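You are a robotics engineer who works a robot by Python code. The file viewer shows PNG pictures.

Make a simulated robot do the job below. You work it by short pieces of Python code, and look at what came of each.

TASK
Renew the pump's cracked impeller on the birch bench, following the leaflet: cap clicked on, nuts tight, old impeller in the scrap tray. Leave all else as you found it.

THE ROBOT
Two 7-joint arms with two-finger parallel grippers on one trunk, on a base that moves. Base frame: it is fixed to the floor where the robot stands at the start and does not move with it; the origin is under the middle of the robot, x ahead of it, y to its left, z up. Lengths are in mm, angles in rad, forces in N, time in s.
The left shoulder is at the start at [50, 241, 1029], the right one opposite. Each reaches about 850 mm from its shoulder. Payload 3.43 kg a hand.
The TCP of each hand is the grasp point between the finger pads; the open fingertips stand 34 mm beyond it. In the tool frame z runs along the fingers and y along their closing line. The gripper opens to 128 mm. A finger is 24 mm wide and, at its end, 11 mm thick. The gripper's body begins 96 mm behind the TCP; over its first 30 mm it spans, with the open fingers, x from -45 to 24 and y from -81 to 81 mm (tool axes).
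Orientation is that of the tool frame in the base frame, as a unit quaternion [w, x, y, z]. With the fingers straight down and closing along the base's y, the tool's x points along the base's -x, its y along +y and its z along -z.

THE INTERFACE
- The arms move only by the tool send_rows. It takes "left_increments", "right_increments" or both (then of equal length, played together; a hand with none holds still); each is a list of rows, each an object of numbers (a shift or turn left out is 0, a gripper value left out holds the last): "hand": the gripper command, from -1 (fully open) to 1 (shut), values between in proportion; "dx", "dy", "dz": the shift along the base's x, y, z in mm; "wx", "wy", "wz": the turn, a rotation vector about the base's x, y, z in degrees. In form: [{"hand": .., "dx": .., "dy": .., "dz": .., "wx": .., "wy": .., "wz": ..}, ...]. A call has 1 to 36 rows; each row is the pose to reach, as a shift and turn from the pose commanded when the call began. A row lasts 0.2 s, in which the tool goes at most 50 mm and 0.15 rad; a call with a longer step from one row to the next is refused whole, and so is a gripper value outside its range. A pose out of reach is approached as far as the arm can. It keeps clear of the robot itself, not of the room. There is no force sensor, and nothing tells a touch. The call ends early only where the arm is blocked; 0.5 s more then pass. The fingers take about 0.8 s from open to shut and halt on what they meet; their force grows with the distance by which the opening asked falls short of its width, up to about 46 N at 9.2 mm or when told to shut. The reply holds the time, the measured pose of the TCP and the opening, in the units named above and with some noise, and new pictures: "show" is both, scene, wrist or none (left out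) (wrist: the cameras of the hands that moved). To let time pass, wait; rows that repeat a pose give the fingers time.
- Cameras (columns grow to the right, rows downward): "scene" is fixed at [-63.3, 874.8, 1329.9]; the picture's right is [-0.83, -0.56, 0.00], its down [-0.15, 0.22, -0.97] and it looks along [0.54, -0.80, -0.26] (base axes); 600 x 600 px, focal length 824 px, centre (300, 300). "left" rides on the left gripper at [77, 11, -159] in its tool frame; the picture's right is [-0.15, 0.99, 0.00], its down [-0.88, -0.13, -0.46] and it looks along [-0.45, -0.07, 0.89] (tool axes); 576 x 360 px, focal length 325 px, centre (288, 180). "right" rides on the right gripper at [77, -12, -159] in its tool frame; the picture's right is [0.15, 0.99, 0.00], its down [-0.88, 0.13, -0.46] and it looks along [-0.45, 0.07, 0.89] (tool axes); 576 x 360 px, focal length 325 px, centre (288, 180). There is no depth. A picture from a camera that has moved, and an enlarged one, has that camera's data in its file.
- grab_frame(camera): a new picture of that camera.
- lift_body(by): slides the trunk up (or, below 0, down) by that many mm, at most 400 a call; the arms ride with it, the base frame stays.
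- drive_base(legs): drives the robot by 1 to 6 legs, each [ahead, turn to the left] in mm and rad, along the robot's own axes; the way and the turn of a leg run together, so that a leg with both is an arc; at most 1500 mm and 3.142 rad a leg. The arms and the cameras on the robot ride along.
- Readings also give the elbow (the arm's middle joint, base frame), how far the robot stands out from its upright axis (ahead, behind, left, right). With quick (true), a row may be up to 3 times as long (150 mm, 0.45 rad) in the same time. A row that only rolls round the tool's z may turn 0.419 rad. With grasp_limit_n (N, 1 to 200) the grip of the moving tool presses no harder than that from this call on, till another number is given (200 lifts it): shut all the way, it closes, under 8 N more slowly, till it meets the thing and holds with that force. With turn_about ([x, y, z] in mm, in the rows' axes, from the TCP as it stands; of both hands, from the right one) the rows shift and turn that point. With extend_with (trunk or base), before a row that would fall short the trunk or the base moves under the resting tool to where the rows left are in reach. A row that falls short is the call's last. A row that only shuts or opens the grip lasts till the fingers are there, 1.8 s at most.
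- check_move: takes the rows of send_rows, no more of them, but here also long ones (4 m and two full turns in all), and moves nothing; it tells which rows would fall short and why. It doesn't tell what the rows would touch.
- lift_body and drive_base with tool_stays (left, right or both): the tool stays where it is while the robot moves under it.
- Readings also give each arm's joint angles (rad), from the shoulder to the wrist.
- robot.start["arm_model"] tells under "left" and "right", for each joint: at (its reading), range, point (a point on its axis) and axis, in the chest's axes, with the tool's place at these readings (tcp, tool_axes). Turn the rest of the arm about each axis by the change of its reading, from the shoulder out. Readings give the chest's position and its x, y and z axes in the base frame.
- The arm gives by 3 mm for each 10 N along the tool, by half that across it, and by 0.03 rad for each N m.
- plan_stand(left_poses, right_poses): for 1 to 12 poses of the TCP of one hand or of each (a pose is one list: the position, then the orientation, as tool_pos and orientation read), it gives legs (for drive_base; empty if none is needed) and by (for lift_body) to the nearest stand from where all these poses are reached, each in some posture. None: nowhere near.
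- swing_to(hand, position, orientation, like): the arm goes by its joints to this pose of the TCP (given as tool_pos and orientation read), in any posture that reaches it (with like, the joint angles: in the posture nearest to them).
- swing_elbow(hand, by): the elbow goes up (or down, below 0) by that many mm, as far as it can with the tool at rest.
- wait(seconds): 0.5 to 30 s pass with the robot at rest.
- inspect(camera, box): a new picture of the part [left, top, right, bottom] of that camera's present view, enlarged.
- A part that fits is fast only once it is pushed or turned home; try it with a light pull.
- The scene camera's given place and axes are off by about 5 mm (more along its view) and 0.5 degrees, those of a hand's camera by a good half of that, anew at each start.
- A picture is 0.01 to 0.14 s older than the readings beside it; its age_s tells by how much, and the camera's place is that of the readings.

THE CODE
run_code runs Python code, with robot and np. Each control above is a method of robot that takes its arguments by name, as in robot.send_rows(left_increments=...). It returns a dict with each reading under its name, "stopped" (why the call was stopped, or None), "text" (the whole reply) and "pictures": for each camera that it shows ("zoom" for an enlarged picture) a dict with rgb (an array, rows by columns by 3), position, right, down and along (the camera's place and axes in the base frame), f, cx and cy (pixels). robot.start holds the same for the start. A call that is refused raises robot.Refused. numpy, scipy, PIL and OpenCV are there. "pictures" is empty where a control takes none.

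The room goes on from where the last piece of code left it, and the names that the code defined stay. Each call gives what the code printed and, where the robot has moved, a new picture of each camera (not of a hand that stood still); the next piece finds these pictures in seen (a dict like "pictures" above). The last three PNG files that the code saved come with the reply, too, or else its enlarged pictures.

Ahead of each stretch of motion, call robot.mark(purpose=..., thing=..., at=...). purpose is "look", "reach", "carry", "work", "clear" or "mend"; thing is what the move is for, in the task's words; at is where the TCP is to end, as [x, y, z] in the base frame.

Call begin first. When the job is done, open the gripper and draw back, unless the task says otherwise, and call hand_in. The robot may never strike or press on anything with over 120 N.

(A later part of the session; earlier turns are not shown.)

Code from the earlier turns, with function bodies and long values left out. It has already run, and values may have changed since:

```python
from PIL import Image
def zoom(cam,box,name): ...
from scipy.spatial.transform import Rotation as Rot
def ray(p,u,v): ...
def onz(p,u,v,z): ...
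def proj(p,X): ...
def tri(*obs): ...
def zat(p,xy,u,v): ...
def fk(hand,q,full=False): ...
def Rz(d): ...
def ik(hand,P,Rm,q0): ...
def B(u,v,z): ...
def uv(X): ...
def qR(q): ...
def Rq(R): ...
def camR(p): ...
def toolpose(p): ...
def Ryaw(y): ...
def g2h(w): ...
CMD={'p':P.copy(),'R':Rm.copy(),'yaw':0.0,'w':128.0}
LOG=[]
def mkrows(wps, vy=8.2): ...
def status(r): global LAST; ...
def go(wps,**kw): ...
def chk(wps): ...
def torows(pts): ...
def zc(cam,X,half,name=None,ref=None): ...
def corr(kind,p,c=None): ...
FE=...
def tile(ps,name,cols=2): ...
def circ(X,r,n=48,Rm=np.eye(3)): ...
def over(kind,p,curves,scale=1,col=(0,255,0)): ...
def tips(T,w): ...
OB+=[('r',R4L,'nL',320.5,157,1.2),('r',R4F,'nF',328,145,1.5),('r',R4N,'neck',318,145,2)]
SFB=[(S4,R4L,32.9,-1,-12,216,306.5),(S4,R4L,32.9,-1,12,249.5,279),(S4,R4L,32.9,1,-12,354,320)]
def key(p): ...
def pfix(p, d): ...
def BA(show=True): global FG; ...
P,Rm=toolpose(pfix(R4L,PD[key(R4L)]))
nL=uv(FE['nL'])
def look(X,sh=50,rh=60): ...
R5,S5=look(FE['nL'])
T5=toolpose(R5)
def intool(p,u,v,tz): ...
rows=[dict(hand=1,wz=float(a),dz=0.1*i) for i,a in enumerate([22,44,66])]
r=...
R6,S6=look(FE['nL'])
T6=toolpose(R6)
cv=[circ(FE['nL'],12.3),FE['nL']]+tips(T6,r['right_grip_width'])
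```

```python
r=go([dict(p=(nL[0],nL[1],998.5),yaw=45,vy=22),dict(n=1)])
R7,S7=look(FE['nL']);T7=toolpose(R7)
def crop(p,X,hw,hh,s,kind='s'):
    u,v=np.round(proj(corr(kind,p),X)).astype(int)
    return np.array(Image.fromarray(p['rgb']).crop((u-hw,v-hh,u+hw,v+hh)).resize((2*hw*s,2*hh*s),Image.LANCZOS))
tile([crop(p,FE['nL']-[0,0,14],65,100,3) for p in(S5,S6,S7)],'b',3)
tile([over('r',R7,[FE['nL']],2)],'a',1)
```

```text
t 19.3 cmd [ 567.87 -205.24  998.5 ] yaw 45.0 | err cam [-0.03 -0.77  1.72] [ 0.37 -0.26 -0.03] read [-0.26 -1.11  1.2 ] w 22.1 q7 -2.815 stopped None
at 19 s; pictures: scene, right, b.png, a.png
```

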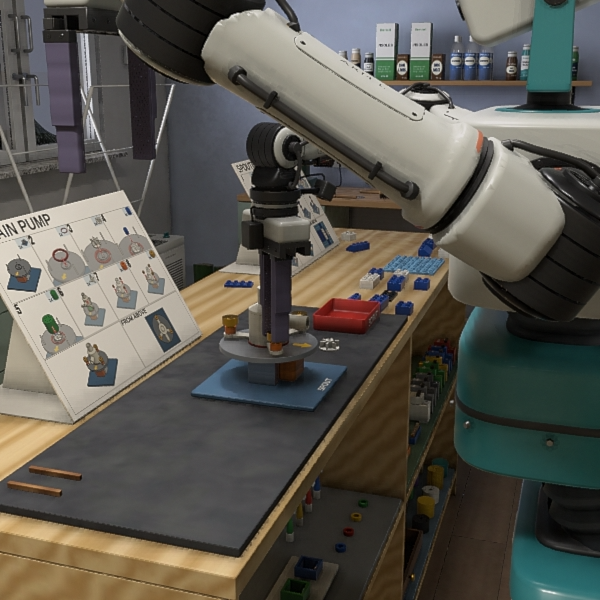

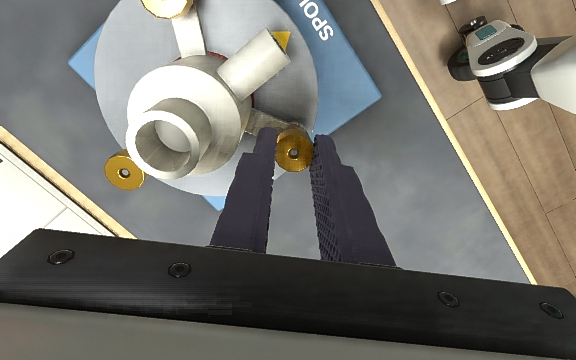

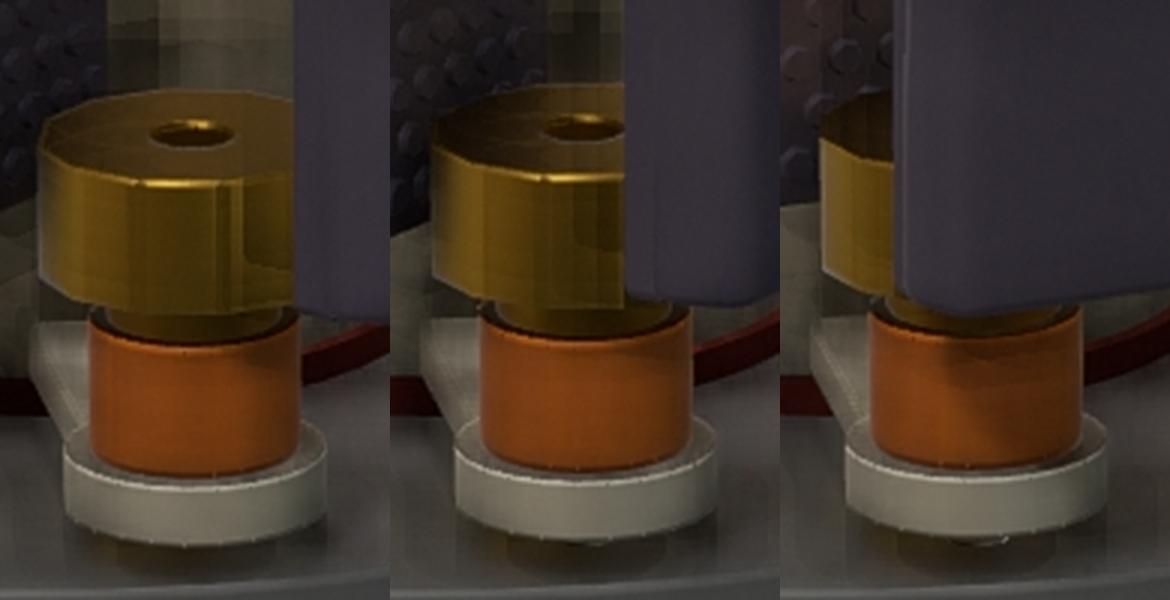

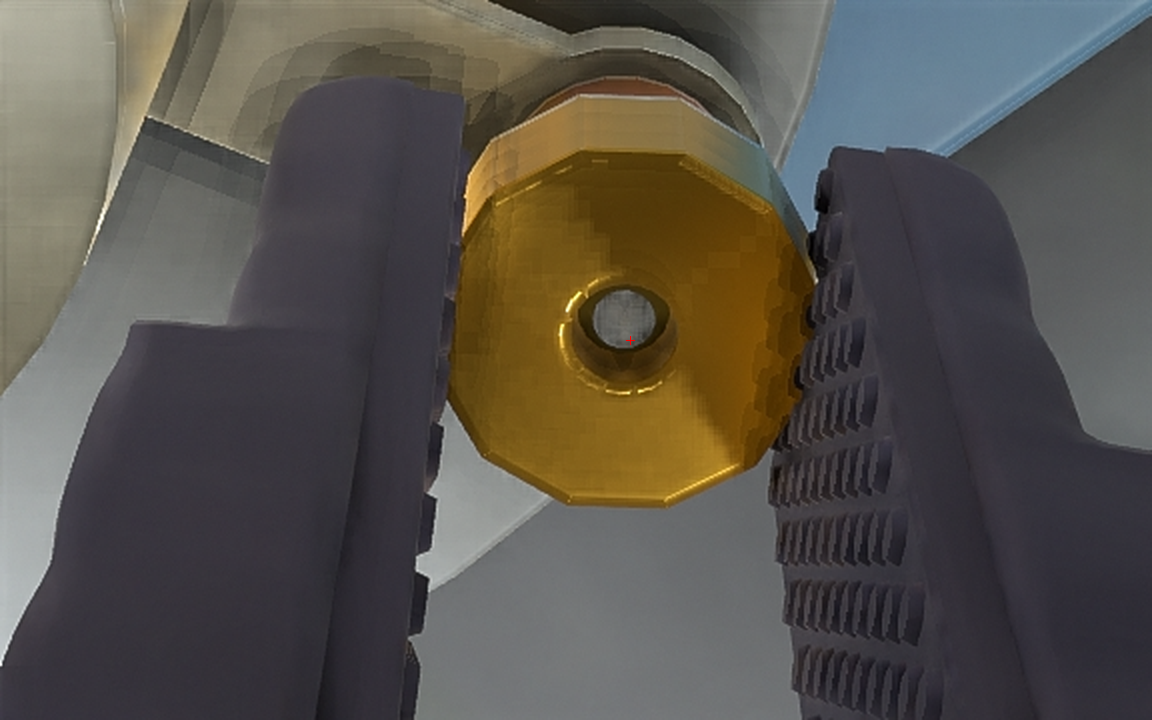

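```python
def unstroke(xy,z,y0,y1,lift=2.2,first=False):
    w=[] if first else [dict(w=30.5),dict(p=(xy[0],xy[1],z),yaw=y0,vy=23.7)]
    w+=[dict(w=0),dict(p=(xy[0],xy[1],z+lift),yaw=y1,vy=23.7),dict(n=1)]
    return go(w)
r=unstroke(nL,997.7,-285,45)
R8,S8=look(FE['nL'])
tile([crop(p,FE['nL']-[0,0,14],65,100,3) for p in(S5,S7,S8)],'b',3)
```

```text
t 26.8 cmd [ 567.87 -205.24  999.9 ] yaw 45.0 | err cam [ 0.37  1.79 -0.79] [ 0.24 -0.17  0.34] read [ 0.07 -0.68 -0.3 ] w 23.3 q7 -2.82 stopped None
at 27 s; pictures: scene, b.png
```

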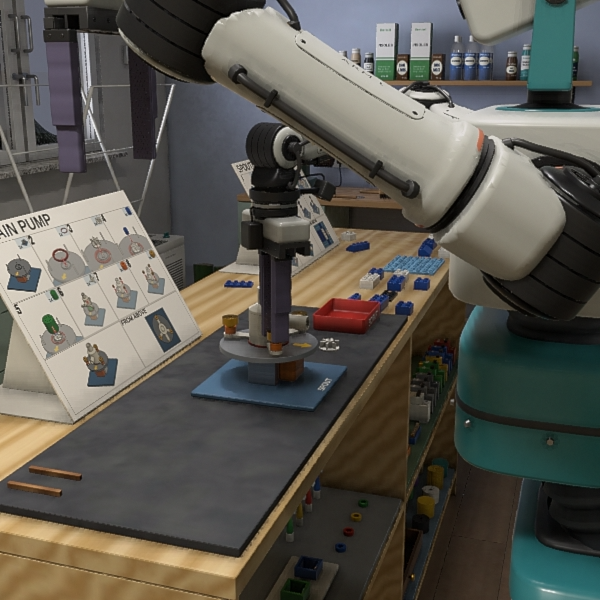

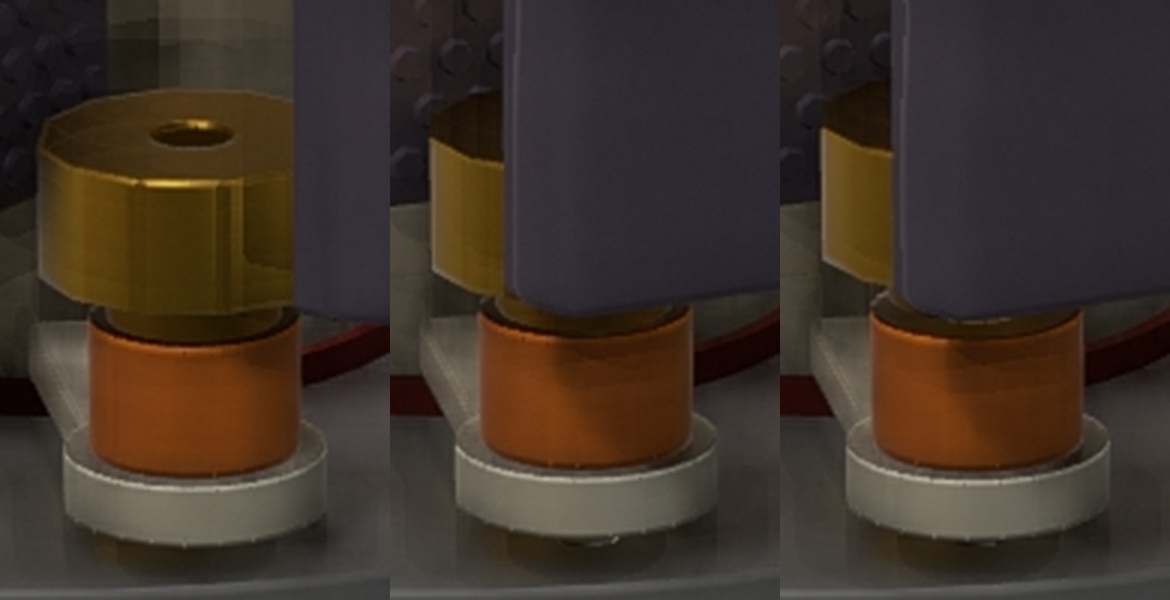

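```python
from scipy import ndimage
def brass(p):
    a=p['rgb'].astype(float);return np.clip((a[...,1]-a[...,2])/(a[...,0]+20)-0.15,0,0.3)*(a[...,1]>0.6*a[...,0])
def vshift(pa,pb,X,du=(-52,-36),dv=(-25,75),rng=(-8,30)):
    u,v=np.round(proj(corr('s',pa),X)).astype(int)
    A=brass(pa);Bb=brass(pb);ss=np.arange(rng[0],rng[1],0.25);e=[]
    for s in ss:
        Bs=ndimage.shift(Bb[v+dv[0]-40:v+dv[1]+40,u+du[0]:u+du[1]],(s,0),order=1)[40:-40]
        e.append(((Bs-A[v+dv[0]:v+dv[1],u+du[0]:u+du[1]])**2).mean())
    d=(np.array(X)-pa['position'])@pa['along']
    return ss[np.argmin(e)]*d/pa['f']/0.955
print(vshift(S5,S7,FE['nL']),vshift(S7,S8,FE['nL']))
rise=vshift(S5,S8,FE['nL']);prev=S8;hist=[S8];nst=2
for i in range(3):
    r=unstroke(nL,997.0+rise,-285,45,lift=2.5);nst+=1
    Rr,Ss=look(FE['nL']);d=vshift(prev,Ss,FE['nL']+[0,0,rise]);rise+=d;prev=Ss;hist.append(Ss)
    print('stroke',nst,'rise',d,rise)
    if d>1.4 or d<0.4: break
tile([crop(p,FE['nL']-[0,0,14],50,100,3) for p in hist],'b',4)
```

```text
0.6273473250369302 1.0664904525627812
t 34.4 cmd [ 567.87 -205.24 1001.13] yaw 45.0 | err cam [-1.28  1.15 -1.39] [-0.12 -0.21  0.25] read [-0.55 -1.02 -1.43] w 23.4 q7 -2.812 stopped None
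stroke 3 rise 0.8779702882542468 2.5090733333502655
t 42.1 cmd [ 567.87 -205.24 1002.01] yaw 45.0 | err cam [-0.78 -0.15 -1.05] [-0.01 -0.32  0.47] read [-0.85 -1.35 -2.01] w 22.3 q7 -2.815 stopped None
stroke 4 rise 0.9405002287429751 3.4495735620932404
t 49.9 cmd [ 567.87 -205.24 1002.95] yaw 45.0 | err cam [-0.39 -0.33 -0.99] [ 0.29 -0.18 -0.04] read [-0.67 -1.09 -1.15] w 23.5 q7 -2.815 stopped None
stroke 5 rise 1.6298620479783565 5.079435610071597
at 50 s; pictures: scene, b.png
```

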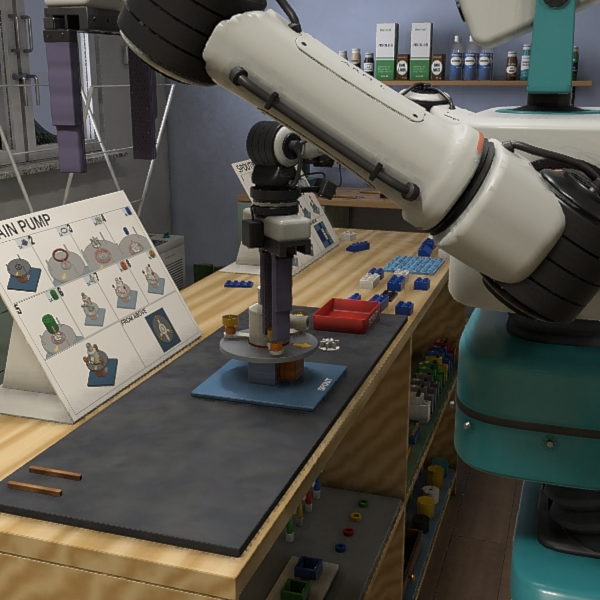

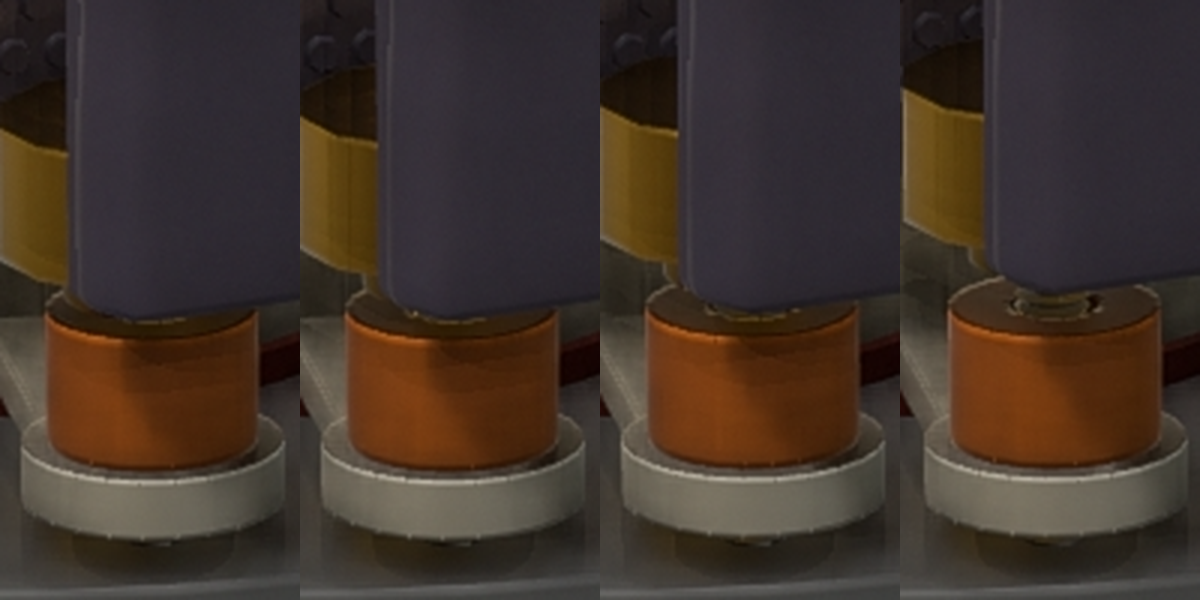

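```python
r=go([dict(p=(nL[0],nL[1],1006),n=2),dict(n=1)])
Rr,Ss=look(FE['nL']);d=vshift(prev,Ss,FE['nL']+[0,0,rise]);print(d)
tile([crop(p,FE['nL']-[0,0,10],60,100,3) for p in (prev,Ss)],'b',2)
```

```text
t 50.8 cmd [ 567.87 -205.24 1006.  ] yaw 45.0 | err cam [-1.11  0.96  0.07] [ 0.24 -0.13 -0.21] read [-0.58 -0.39  0.9 ] w 23.5 q7 -2.812 stopped None
4.073189247376922
at 51 s; pictures: scene, right, b.png
```

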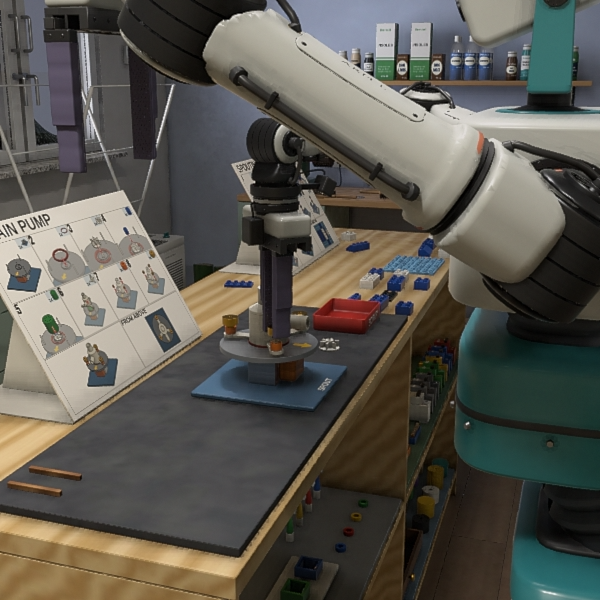

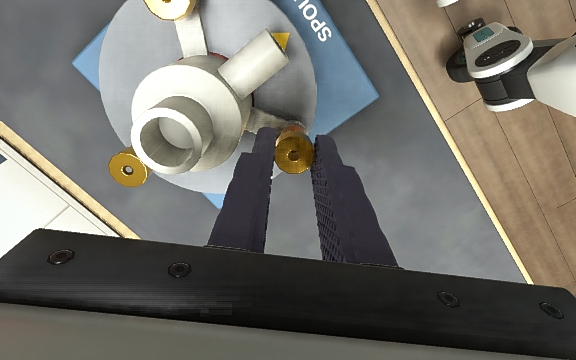

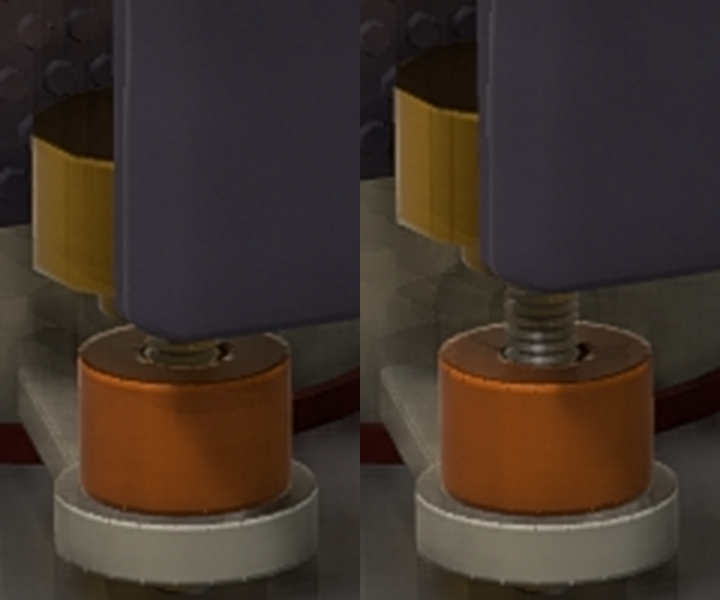

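```python
Sp=zc('scene',(FE['pA']+FE['imp'])/2,50)
A=FE['pA'];I=FE['imp']
cv=[[A-[0,0,z]] for z in(0,8)]+[circ([I[0],I[1],872],17),circ(I,7),I]
tile([over('s',Sp,cv,2)],'a',1)
```

```text
at 51 s; pictures: a.png
```

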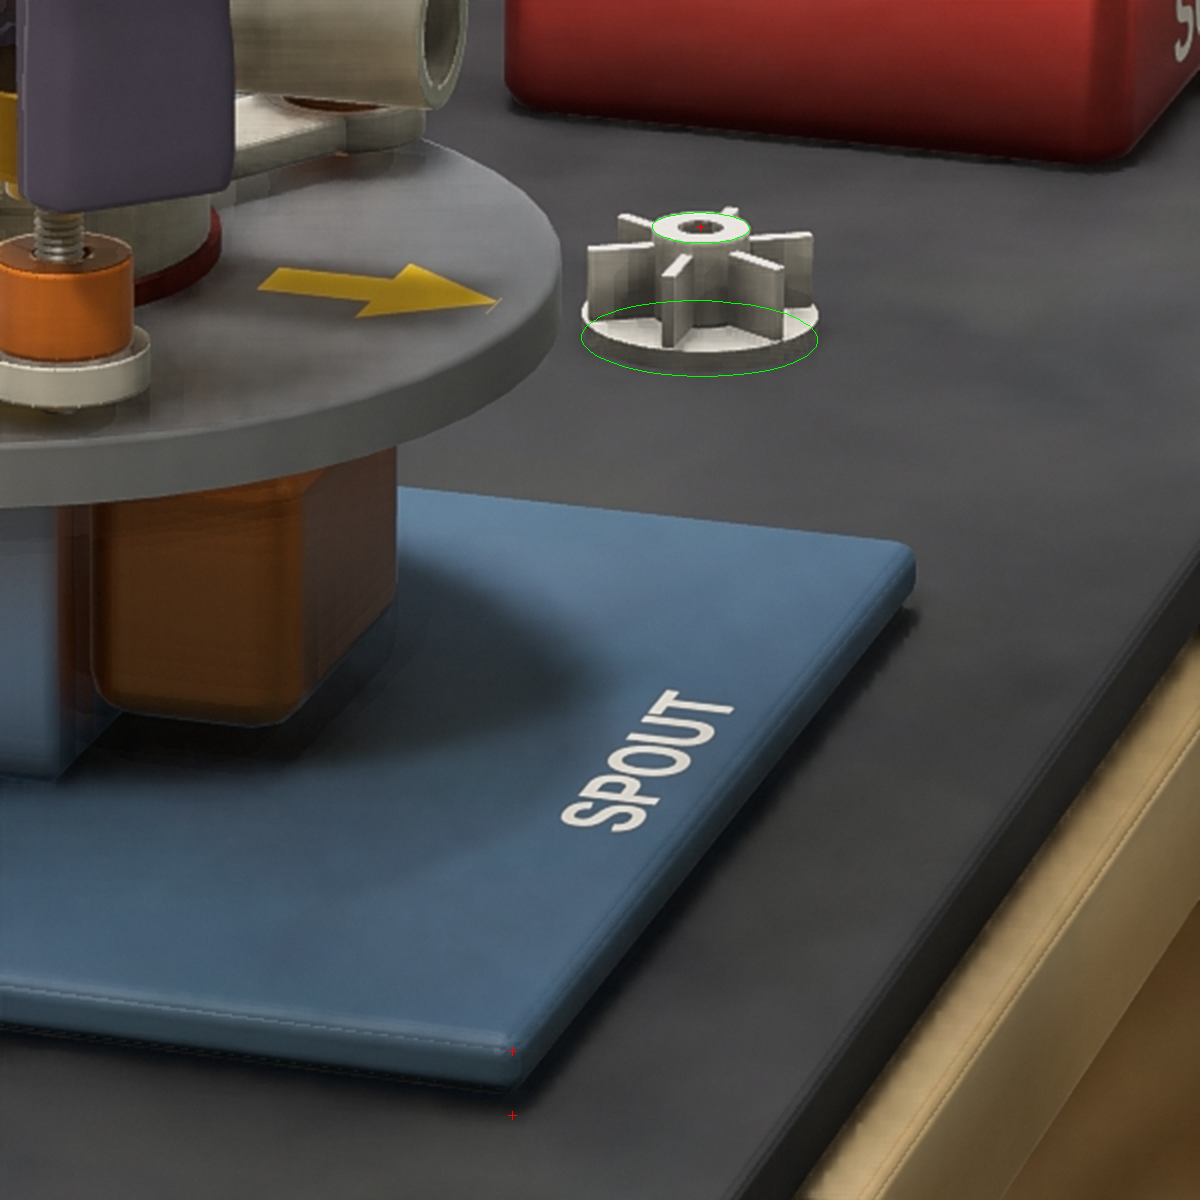

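```python
MAT=873.5
PK={'nL':(495,-120),'nR':(542,-120),'nF':(589,-120),'sL':(495,-73),'sR':(542,-73),'sF':(589,-73)}
robot.mark(purpose='carry',thing='left front nut',at=B(495,-120,912.5).tolist())
path=lambda vy:[dict(p=(nL[0],nL[1],1024),v=9),dict(p=(555,-185,1028),yaw=30,vy=vy),dict(p=(520,-140,1005),yaw=-10,vy=vy),dict(p=(497,-121,945),yaw=-70,vy=vy),dict(p=(495,-120,922),yaw=-90,vy=vy,n=2),dict(p=(495,-120,913.5),n=2),dict(n=1)]
try: r=go(path(16))
except robot.Refused as e:
    print('refused',e); r=go(path(8.4))
Rr,Ss=look(B(495,-120,885))
tile([over('s',Ss,[circ(B(495,-120,MAT),7)],2)[300:900]],'b',1);tile([Rr],'a',1)
```

```text
refused row 3 steps farther than a row can; nothing moved
t 55.6 cmd [ 495.  -120.   913.5] yaw -90.0 | err cam [ 0.68  0.08 -0.91] [-0.14  0.    0.13] read [ 1.73 -0.49 -0.6 ] w 23.5 q7 -0.038 stopped None
at 56 s; pictures: scene, right, b.png, a.png
```

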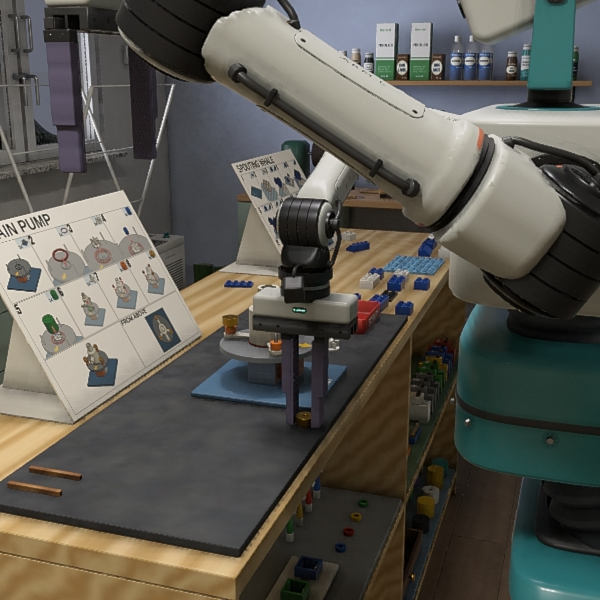

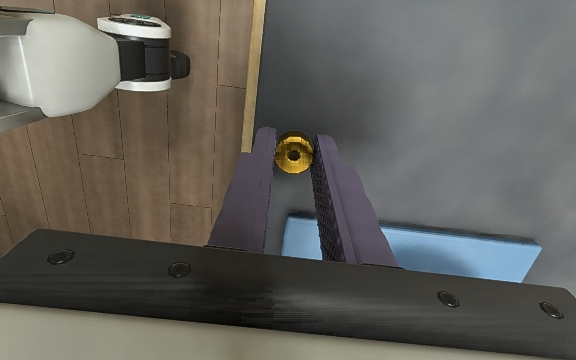

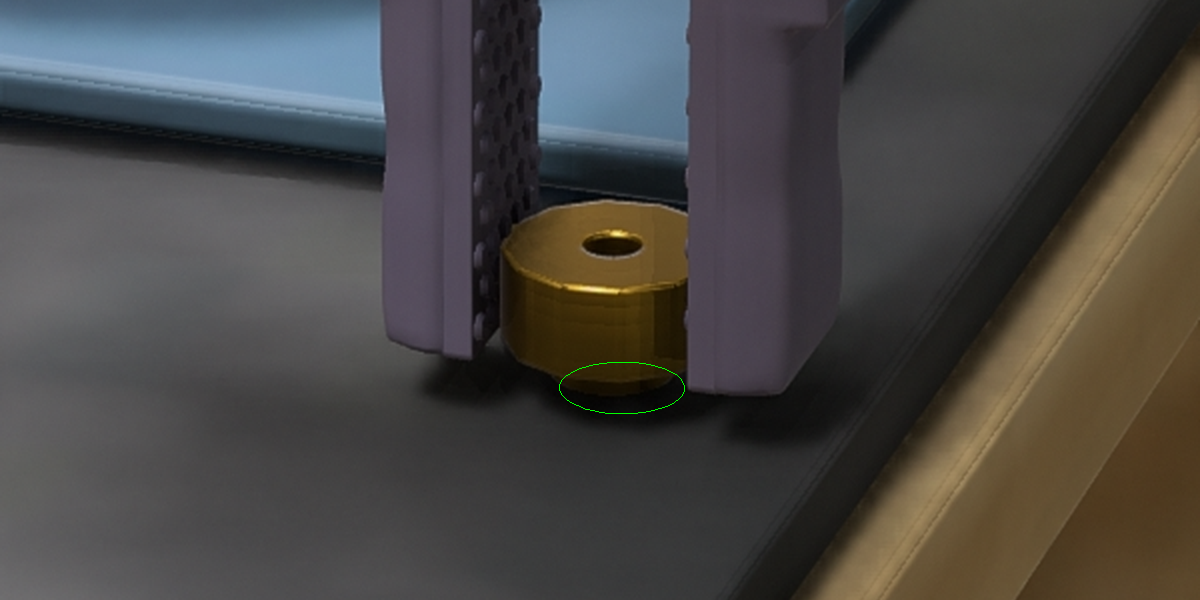

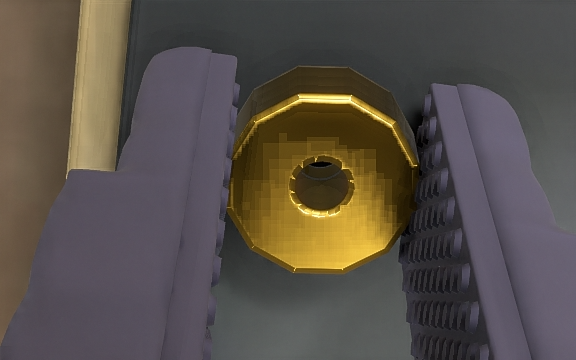

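```python
Sa_=Ss
r=go([dict(p=(495,-120,910.5),n=2),dict(n=1)])
Rr,Ss=look(B(495,-120,885))
tile([crop(p,B(495,-120,885),70,70,4) for p in (Sa_,Ss)],'b',2)
print(vshift(Sa_,Ss,B(495,-120,889),du=(-45,10),dv=(-30,75),rng=(-25,8)))
```

```text
t 56.3 cmd [ 495.  -120.   910.5] yaw -90.0 | err cam [-0.75 -0.32  0.29] [-0.19 -0.13  0.07] read [-0.9  -0.25 -0.1 ] w 23.5 q7 -0.031 stopped None
-3.6338007540969786
at 56 s; pictures: scene, right, b.png
```

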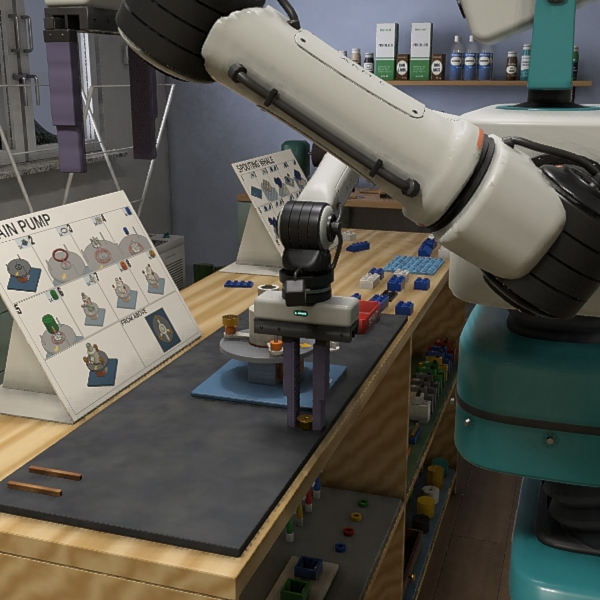

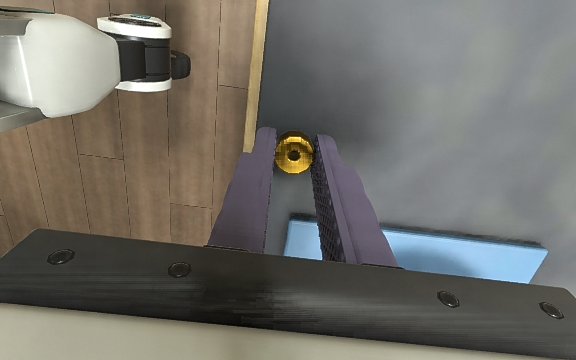

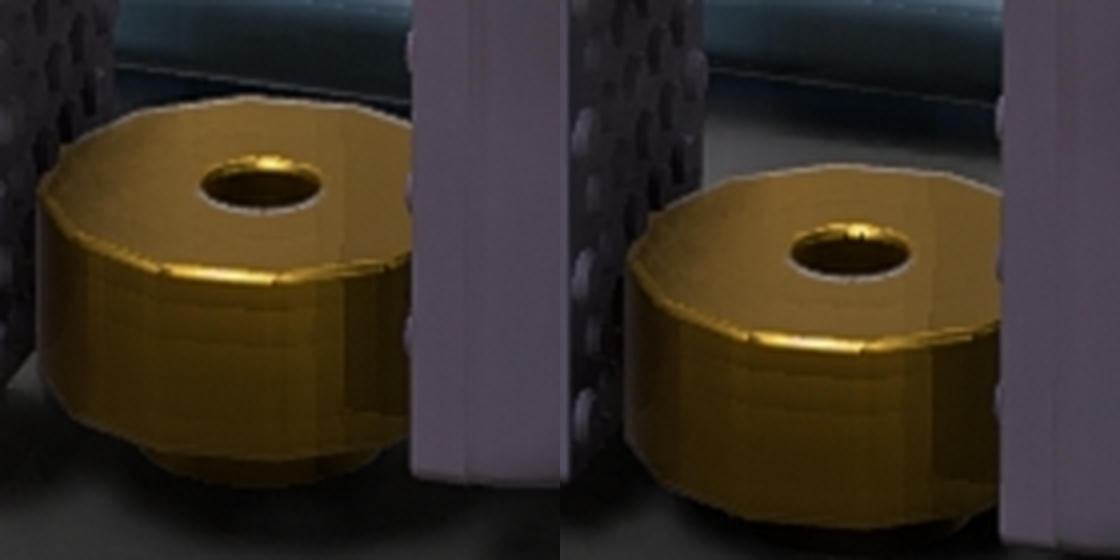

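```python
Sa_=Ss
robot.mark(purpose='clear',thing='left front nut',at=B(495,-120,950).tolist())
r=go([dict(w=32)])
Rr,Ss=look(B(495,-120,885))
print(vshift(Sa_,Ss,B(495,-120,887),du=(-45,10),dv=(-30,75),rng=(-25,8)))
tile([crop(p,B(495,-120,880),70,70,4) for p in (Sa_,Ss)]+[Rr],'b',2)
print(r['chest position'],r['right_joint angles'],r['right_elbow'])
```

```text
t 57.1 cmd [ 495.  -120.   910.5] yaw -90.0 | err cam [-0.84 -0.27  0.28] [-0.19 -0.13  0.08] read [-1.03 -0.32 -0.1 ] w 32.4 q7 -0.031 stopped None
-0.17591208884898982
[142.3, 19.7, 1209.7] [1.778, 0.506, -2.014, 2.093, -1.581, 1.187, -0.031] [556.2, -255.9, 1257.1]
at 57 s; pictures: scene, right, b.png
```

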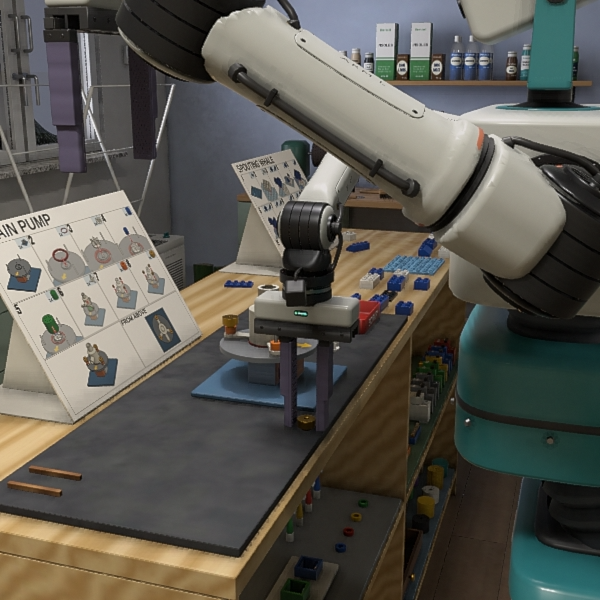

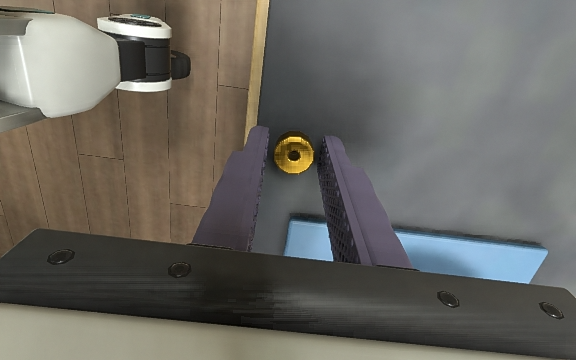

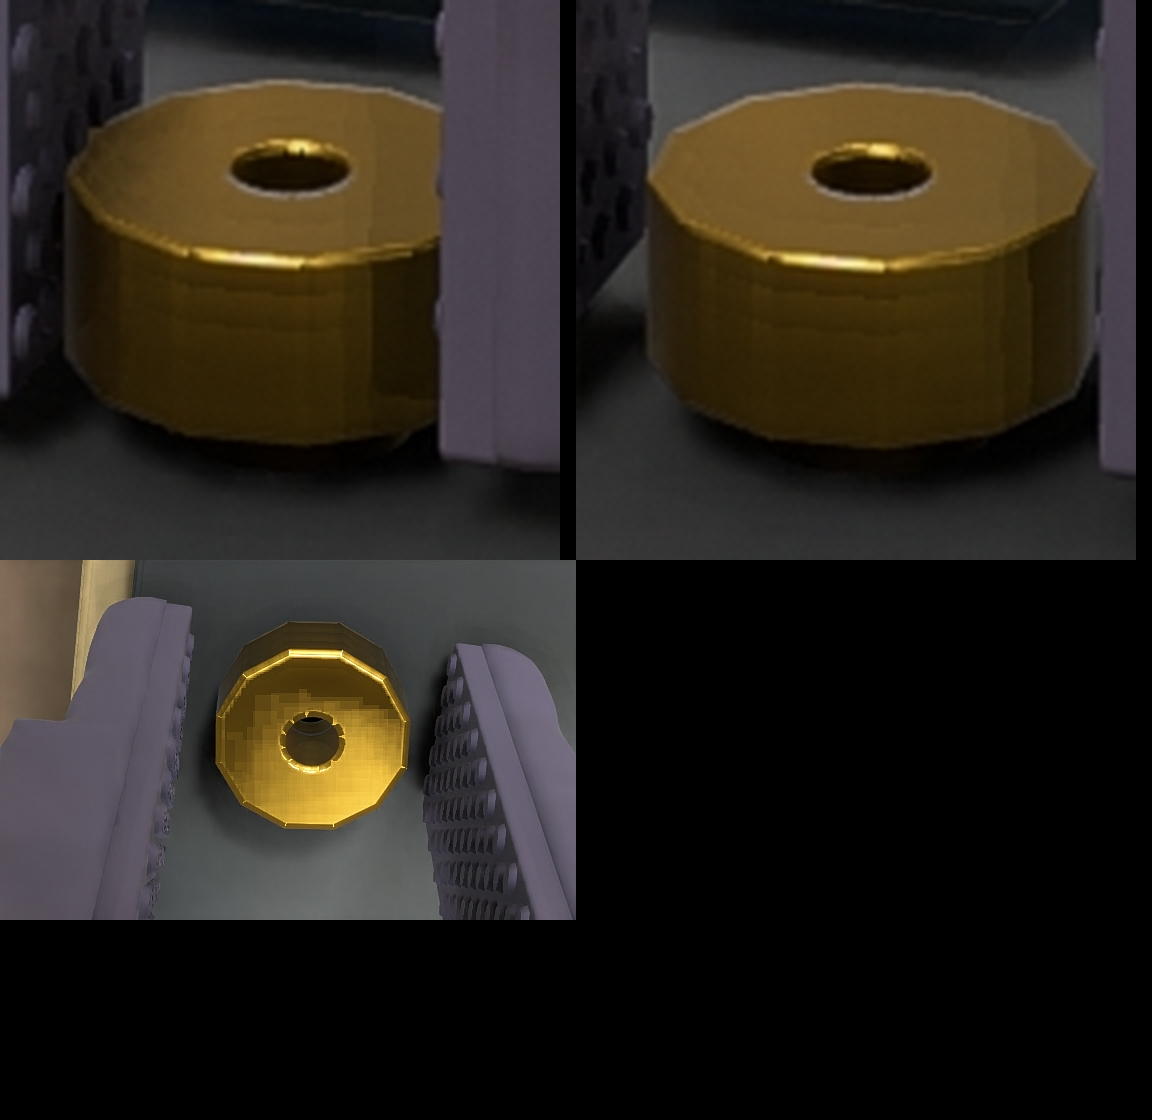

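```python
u_,v_=np.round(proj(corr('s',Ss),B(495,-120,880))).astype(int)
FE['knL']=B(495,-120,888)
OB+=[('s',Ss,'knL',u_-70+296/4,v_-70+170/4,1),('r',Rr,'knL',313,180,1.2),('r',R5,'nL',317.5,162.5,1.2)]
SFB+=[(S5,R5,32.9,-1,-12,226,(431+362)/2)][:0]
BA(False)
nR=uv(FE['nR']);nF=uv(FE['nF'])
robot.mark(purpose='reach',thing='right front nut',at=B(nR[0],nR[1],997.5).tolist())
r=go([dict(p=(495,-120,935),v=13),dict(p=(497,-135,1000),yaw=-125),dict(p=(510,-200,1050),yaw=-175),dict(p=(545,-290,1055),yaw=-235),dict(p=(nR[0],nR[1],1035),yaw=-270),dict(p=(nR[0],nR[1],1016),yaw=-290),dict(n=2)])
Rr,Ss=look(FE['nR'])
cv=[circ(FE['nR'],12.3),FE['nR']]+tips(toolpose(Rr),32.4)
tile([over('r',Rr,cv,2)],'a',1);tile([over('s',Ss,cv,2)[300:900]],'b',1)
```

```text
s [-0.02 -0.09 -0.09] [-0.29  1.27  7.88]
r [ 0.45 -0.39  0.35] [-2.39  2.38  2.29]
l [0.03 0.32 0.06] [-0.25  0.86  4.43]
finger [ 0.94 -0.28 -0.11] cost 17.439846751792146
nL [ 567.78 -205.51  973.58] [0.37 0.4  0.93]
nF [ 660.92 -259.01  973.71] [0.5  0.47 1.  ]
nR [ 567.75 -312.65  973.92] [0.52 0.55 1.05]
neck [ 598.99 -259.14 1024.61] [0.43 0.44 0.92]
pA [ 499.35 -169.58  879.99] [0.66 0.68 1.37]
pB [ 499.69 -348.19  881.57] [0.79 1.25 1.88]
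pC [ 687.52 -169.4   880.89] [1.16 0.99 1.7 ]
imp [ 558.5  -449.34  888.37] [0.87 0.97 1.57]
knL [ 494.26 -120.79  886.17] [0.71 0.94 1.4 ]
[ 176.89 -261.07 1274.6 ] [-0.03  0.04 -0.02] [-0.16 -0.22 -0.18]
[ 435.58    9.09 1252.9 ] [0.04 0.01 0.  ] [-0.02 -0.11 -0.17]
[ 383.35 -223.84 1456.5 ] [-0.03  0.03 -0.05] [-0.28 -0.22 -0.04]
[ 482.19  -42.77 1069.5 ] [-0.  0. -0.] [-0.1  -0.04  0.01]
[ 557.4   107.42 1432.7 ] [ 0.02 -0.02  0.01] [ 0.14  0.07 -0.02]
[ 558.49 -283.52 1157.9 ] [ 0.01 -0.    0.  ] [0.3  0.62 0.26]
[ 614.51 -154.88 1316.6 ] [-0.04  0.   -0.02] [ 0.11 -0.82  0.54]
[ 581.81 -282.72 1182.4 ] [-0.04 -0.01  0.03] [ 0.01  0.74 -0.36]
t 63.6 cmd [ 567.75 -312.65 1016.  ] yaw -290.0 | err cam [-0.44 -0.14 -0.58] [-0.09  0.21 -0.04] read [ 0.57  1.02 -2.6 ] w 32.4 q7 2.724 stopped None
at 64 s; pictures: scene, right, a.png, b.png
```

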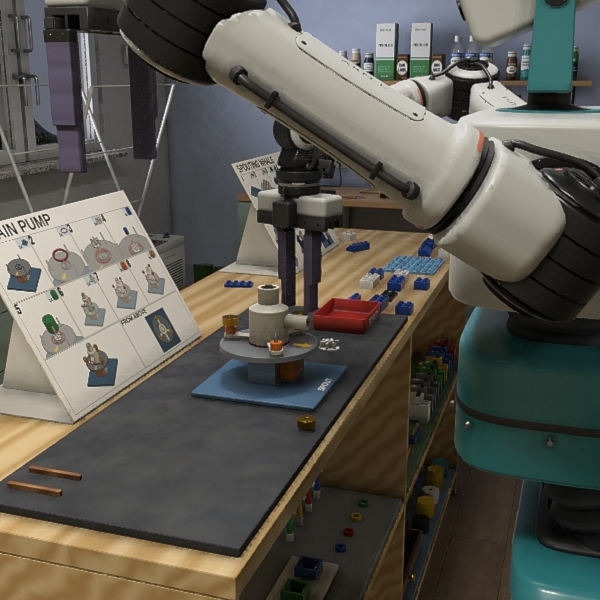

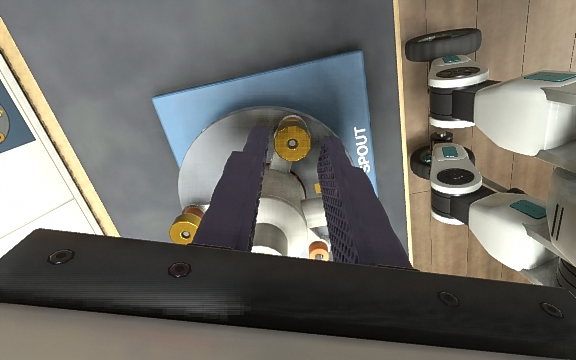

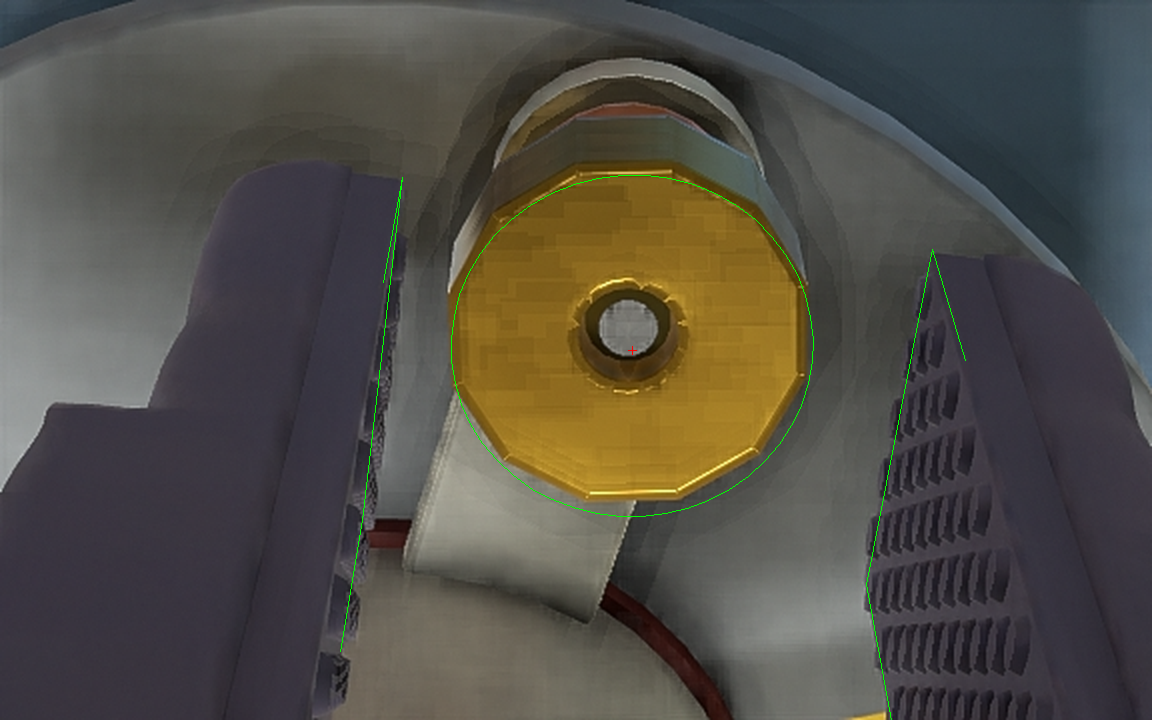

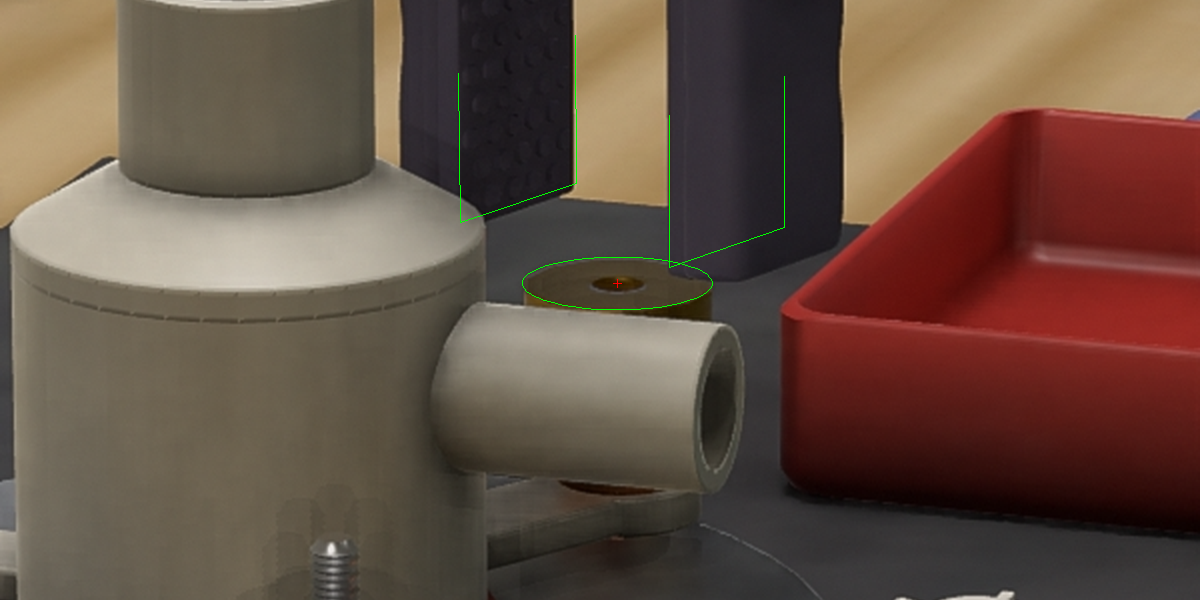

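```python
t=intool(Rr,314,165.5,41.5);print(t)
off=uv(Ryaw(-290)@[t[0],t[1],0]);print(off)
OB+=[('r',Rr,'nR',314,165.5,1.2)]
cR=nR[:2]+off[:2]*0.7;print(cR)
r=go([dict(p=(cR[0],cR[1],1003),yaw=-283,n=2),dict(p=(cR[0],cR[1],997.3),yaw=-281.5,n=2),dict(n=1)])
Rr,S9=look(FE['nR'])
cv=[circ(FE['nR'],12.3),FE['nR']]+tips(toolpose(Rr),32.4)
tile([over('r',Rr,cv,2)],'a',1)
print(proj(corr('r',Rr),toolpose(Rr)[0]+toolpose(Rr)[1]@[0,0,23.5])*2)
```

```text
[ 0.95 -0.96 41.5 ]
[ 0.58 -1.22  0.  ]
[ 568.16 -313.5 ]
t 65.0 cmd [ 568.16 -313.5   997.3 ] yaw -281.5 | err cam [-0.44  0.92 -0.8 ] [-0.   -0.11  0.08] read [ 1.6   0.01 -1.3 ] w 32.4 q7 2.58 stopped None
[634.07 341.63]
at 65 s; pictures: scene, right, a.png
```

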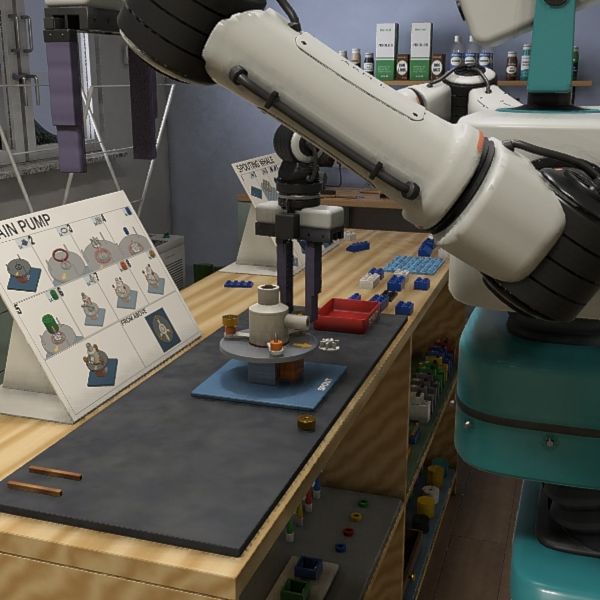

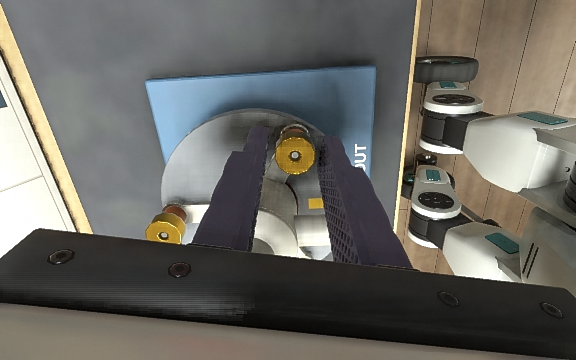

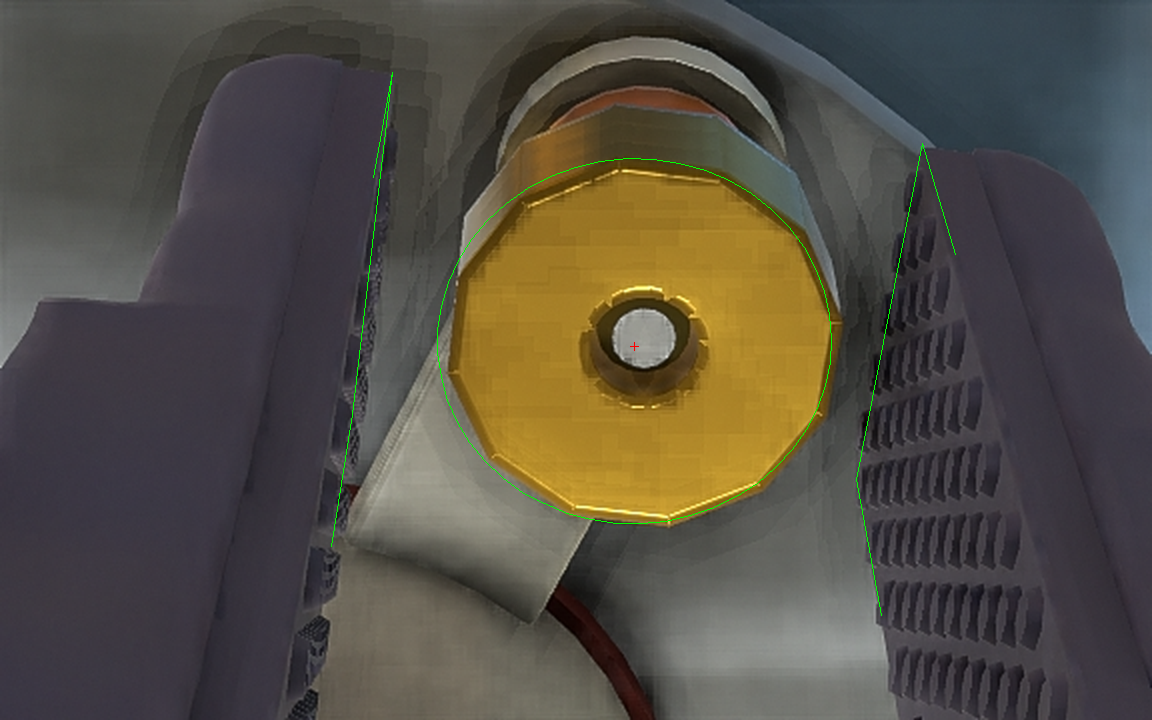

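```python
cR=cR+[-0.7,0]
robot.mark(purpose='work',thing='right front nut',at=B(cR[0],cR[1],1002).tolist())
r=go([dict(p=(cR[0],cR[1],997.3),w=0,now=True),dict(n=3),dict(yaw=-271,vy=12),dict(p=(cR[0],cR[1],998.2),yaw=38,vy=23.7)])
hist=[look(FE['nR'])[1]]
for i in range(1,5):
    z=997.0+0.92*i
    r=go([dict(w=30.5),dict(p=(cR[0],cR[1],z),yaw=-298,vy=23.9),dict(w=0),dict(p=(cR[0],cR[1],z+(1.3 if i<4 else 2.5)),yaw=38,vy=23.9)])
    hist.append(look(FE['nR'])[1])
tile([crop(p,FE['nR'],60,60,3) for p in [S9]+hist],'b',3)
```

```text
t 69.7 cmd [ 567.46 -313.5   998.2 ] yaw 38.0 | err cam [0.04 0.03 0.12] [ 0.21 -0.12  0.16] read [ 0.5 -0.1  0. ] w 22.3 q7 -2.974 stopped None
t 78.0 cmd [ 567.46 -313.5   999.22] yaw 38.0 | err cam [-2.01  0.71 -0.07] [ 0.24 -0.01  0.13] read [-0.83 -0.03 -0.92] w 23.9 q7 -2.976 stopped None
t 86.1 cmd [ 567.46 -313.5  1000.14] yaw 38.0 | err cam [-1.12  0.34 -1.48] [ 0.11  0.26 -0.11] read [-0.43  0.28 -1.54] w 22.5 q7 -2.974 stopped None
t 94.1 cmd [ 567.46 -313.5  1001.06] yaw 38.0 | err cam [-0.43  0.96 -0.4 ] [0.19 0.02 0.2 ] read [-0.91  0.41 -0.96] w 24.1 q7 -2.979 stopped None
t 102.0 cmd [ 567.46 -313.5  1003.18] yaw 38.0 | err cam [-0.68  0.29 -0.55] [-0.08 -0.01  0.16] read [-1.43  1.5   0.82] w 22.2 q7 -2.974 stopped None
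at 102 s; pictures: scene, right, b.png
```

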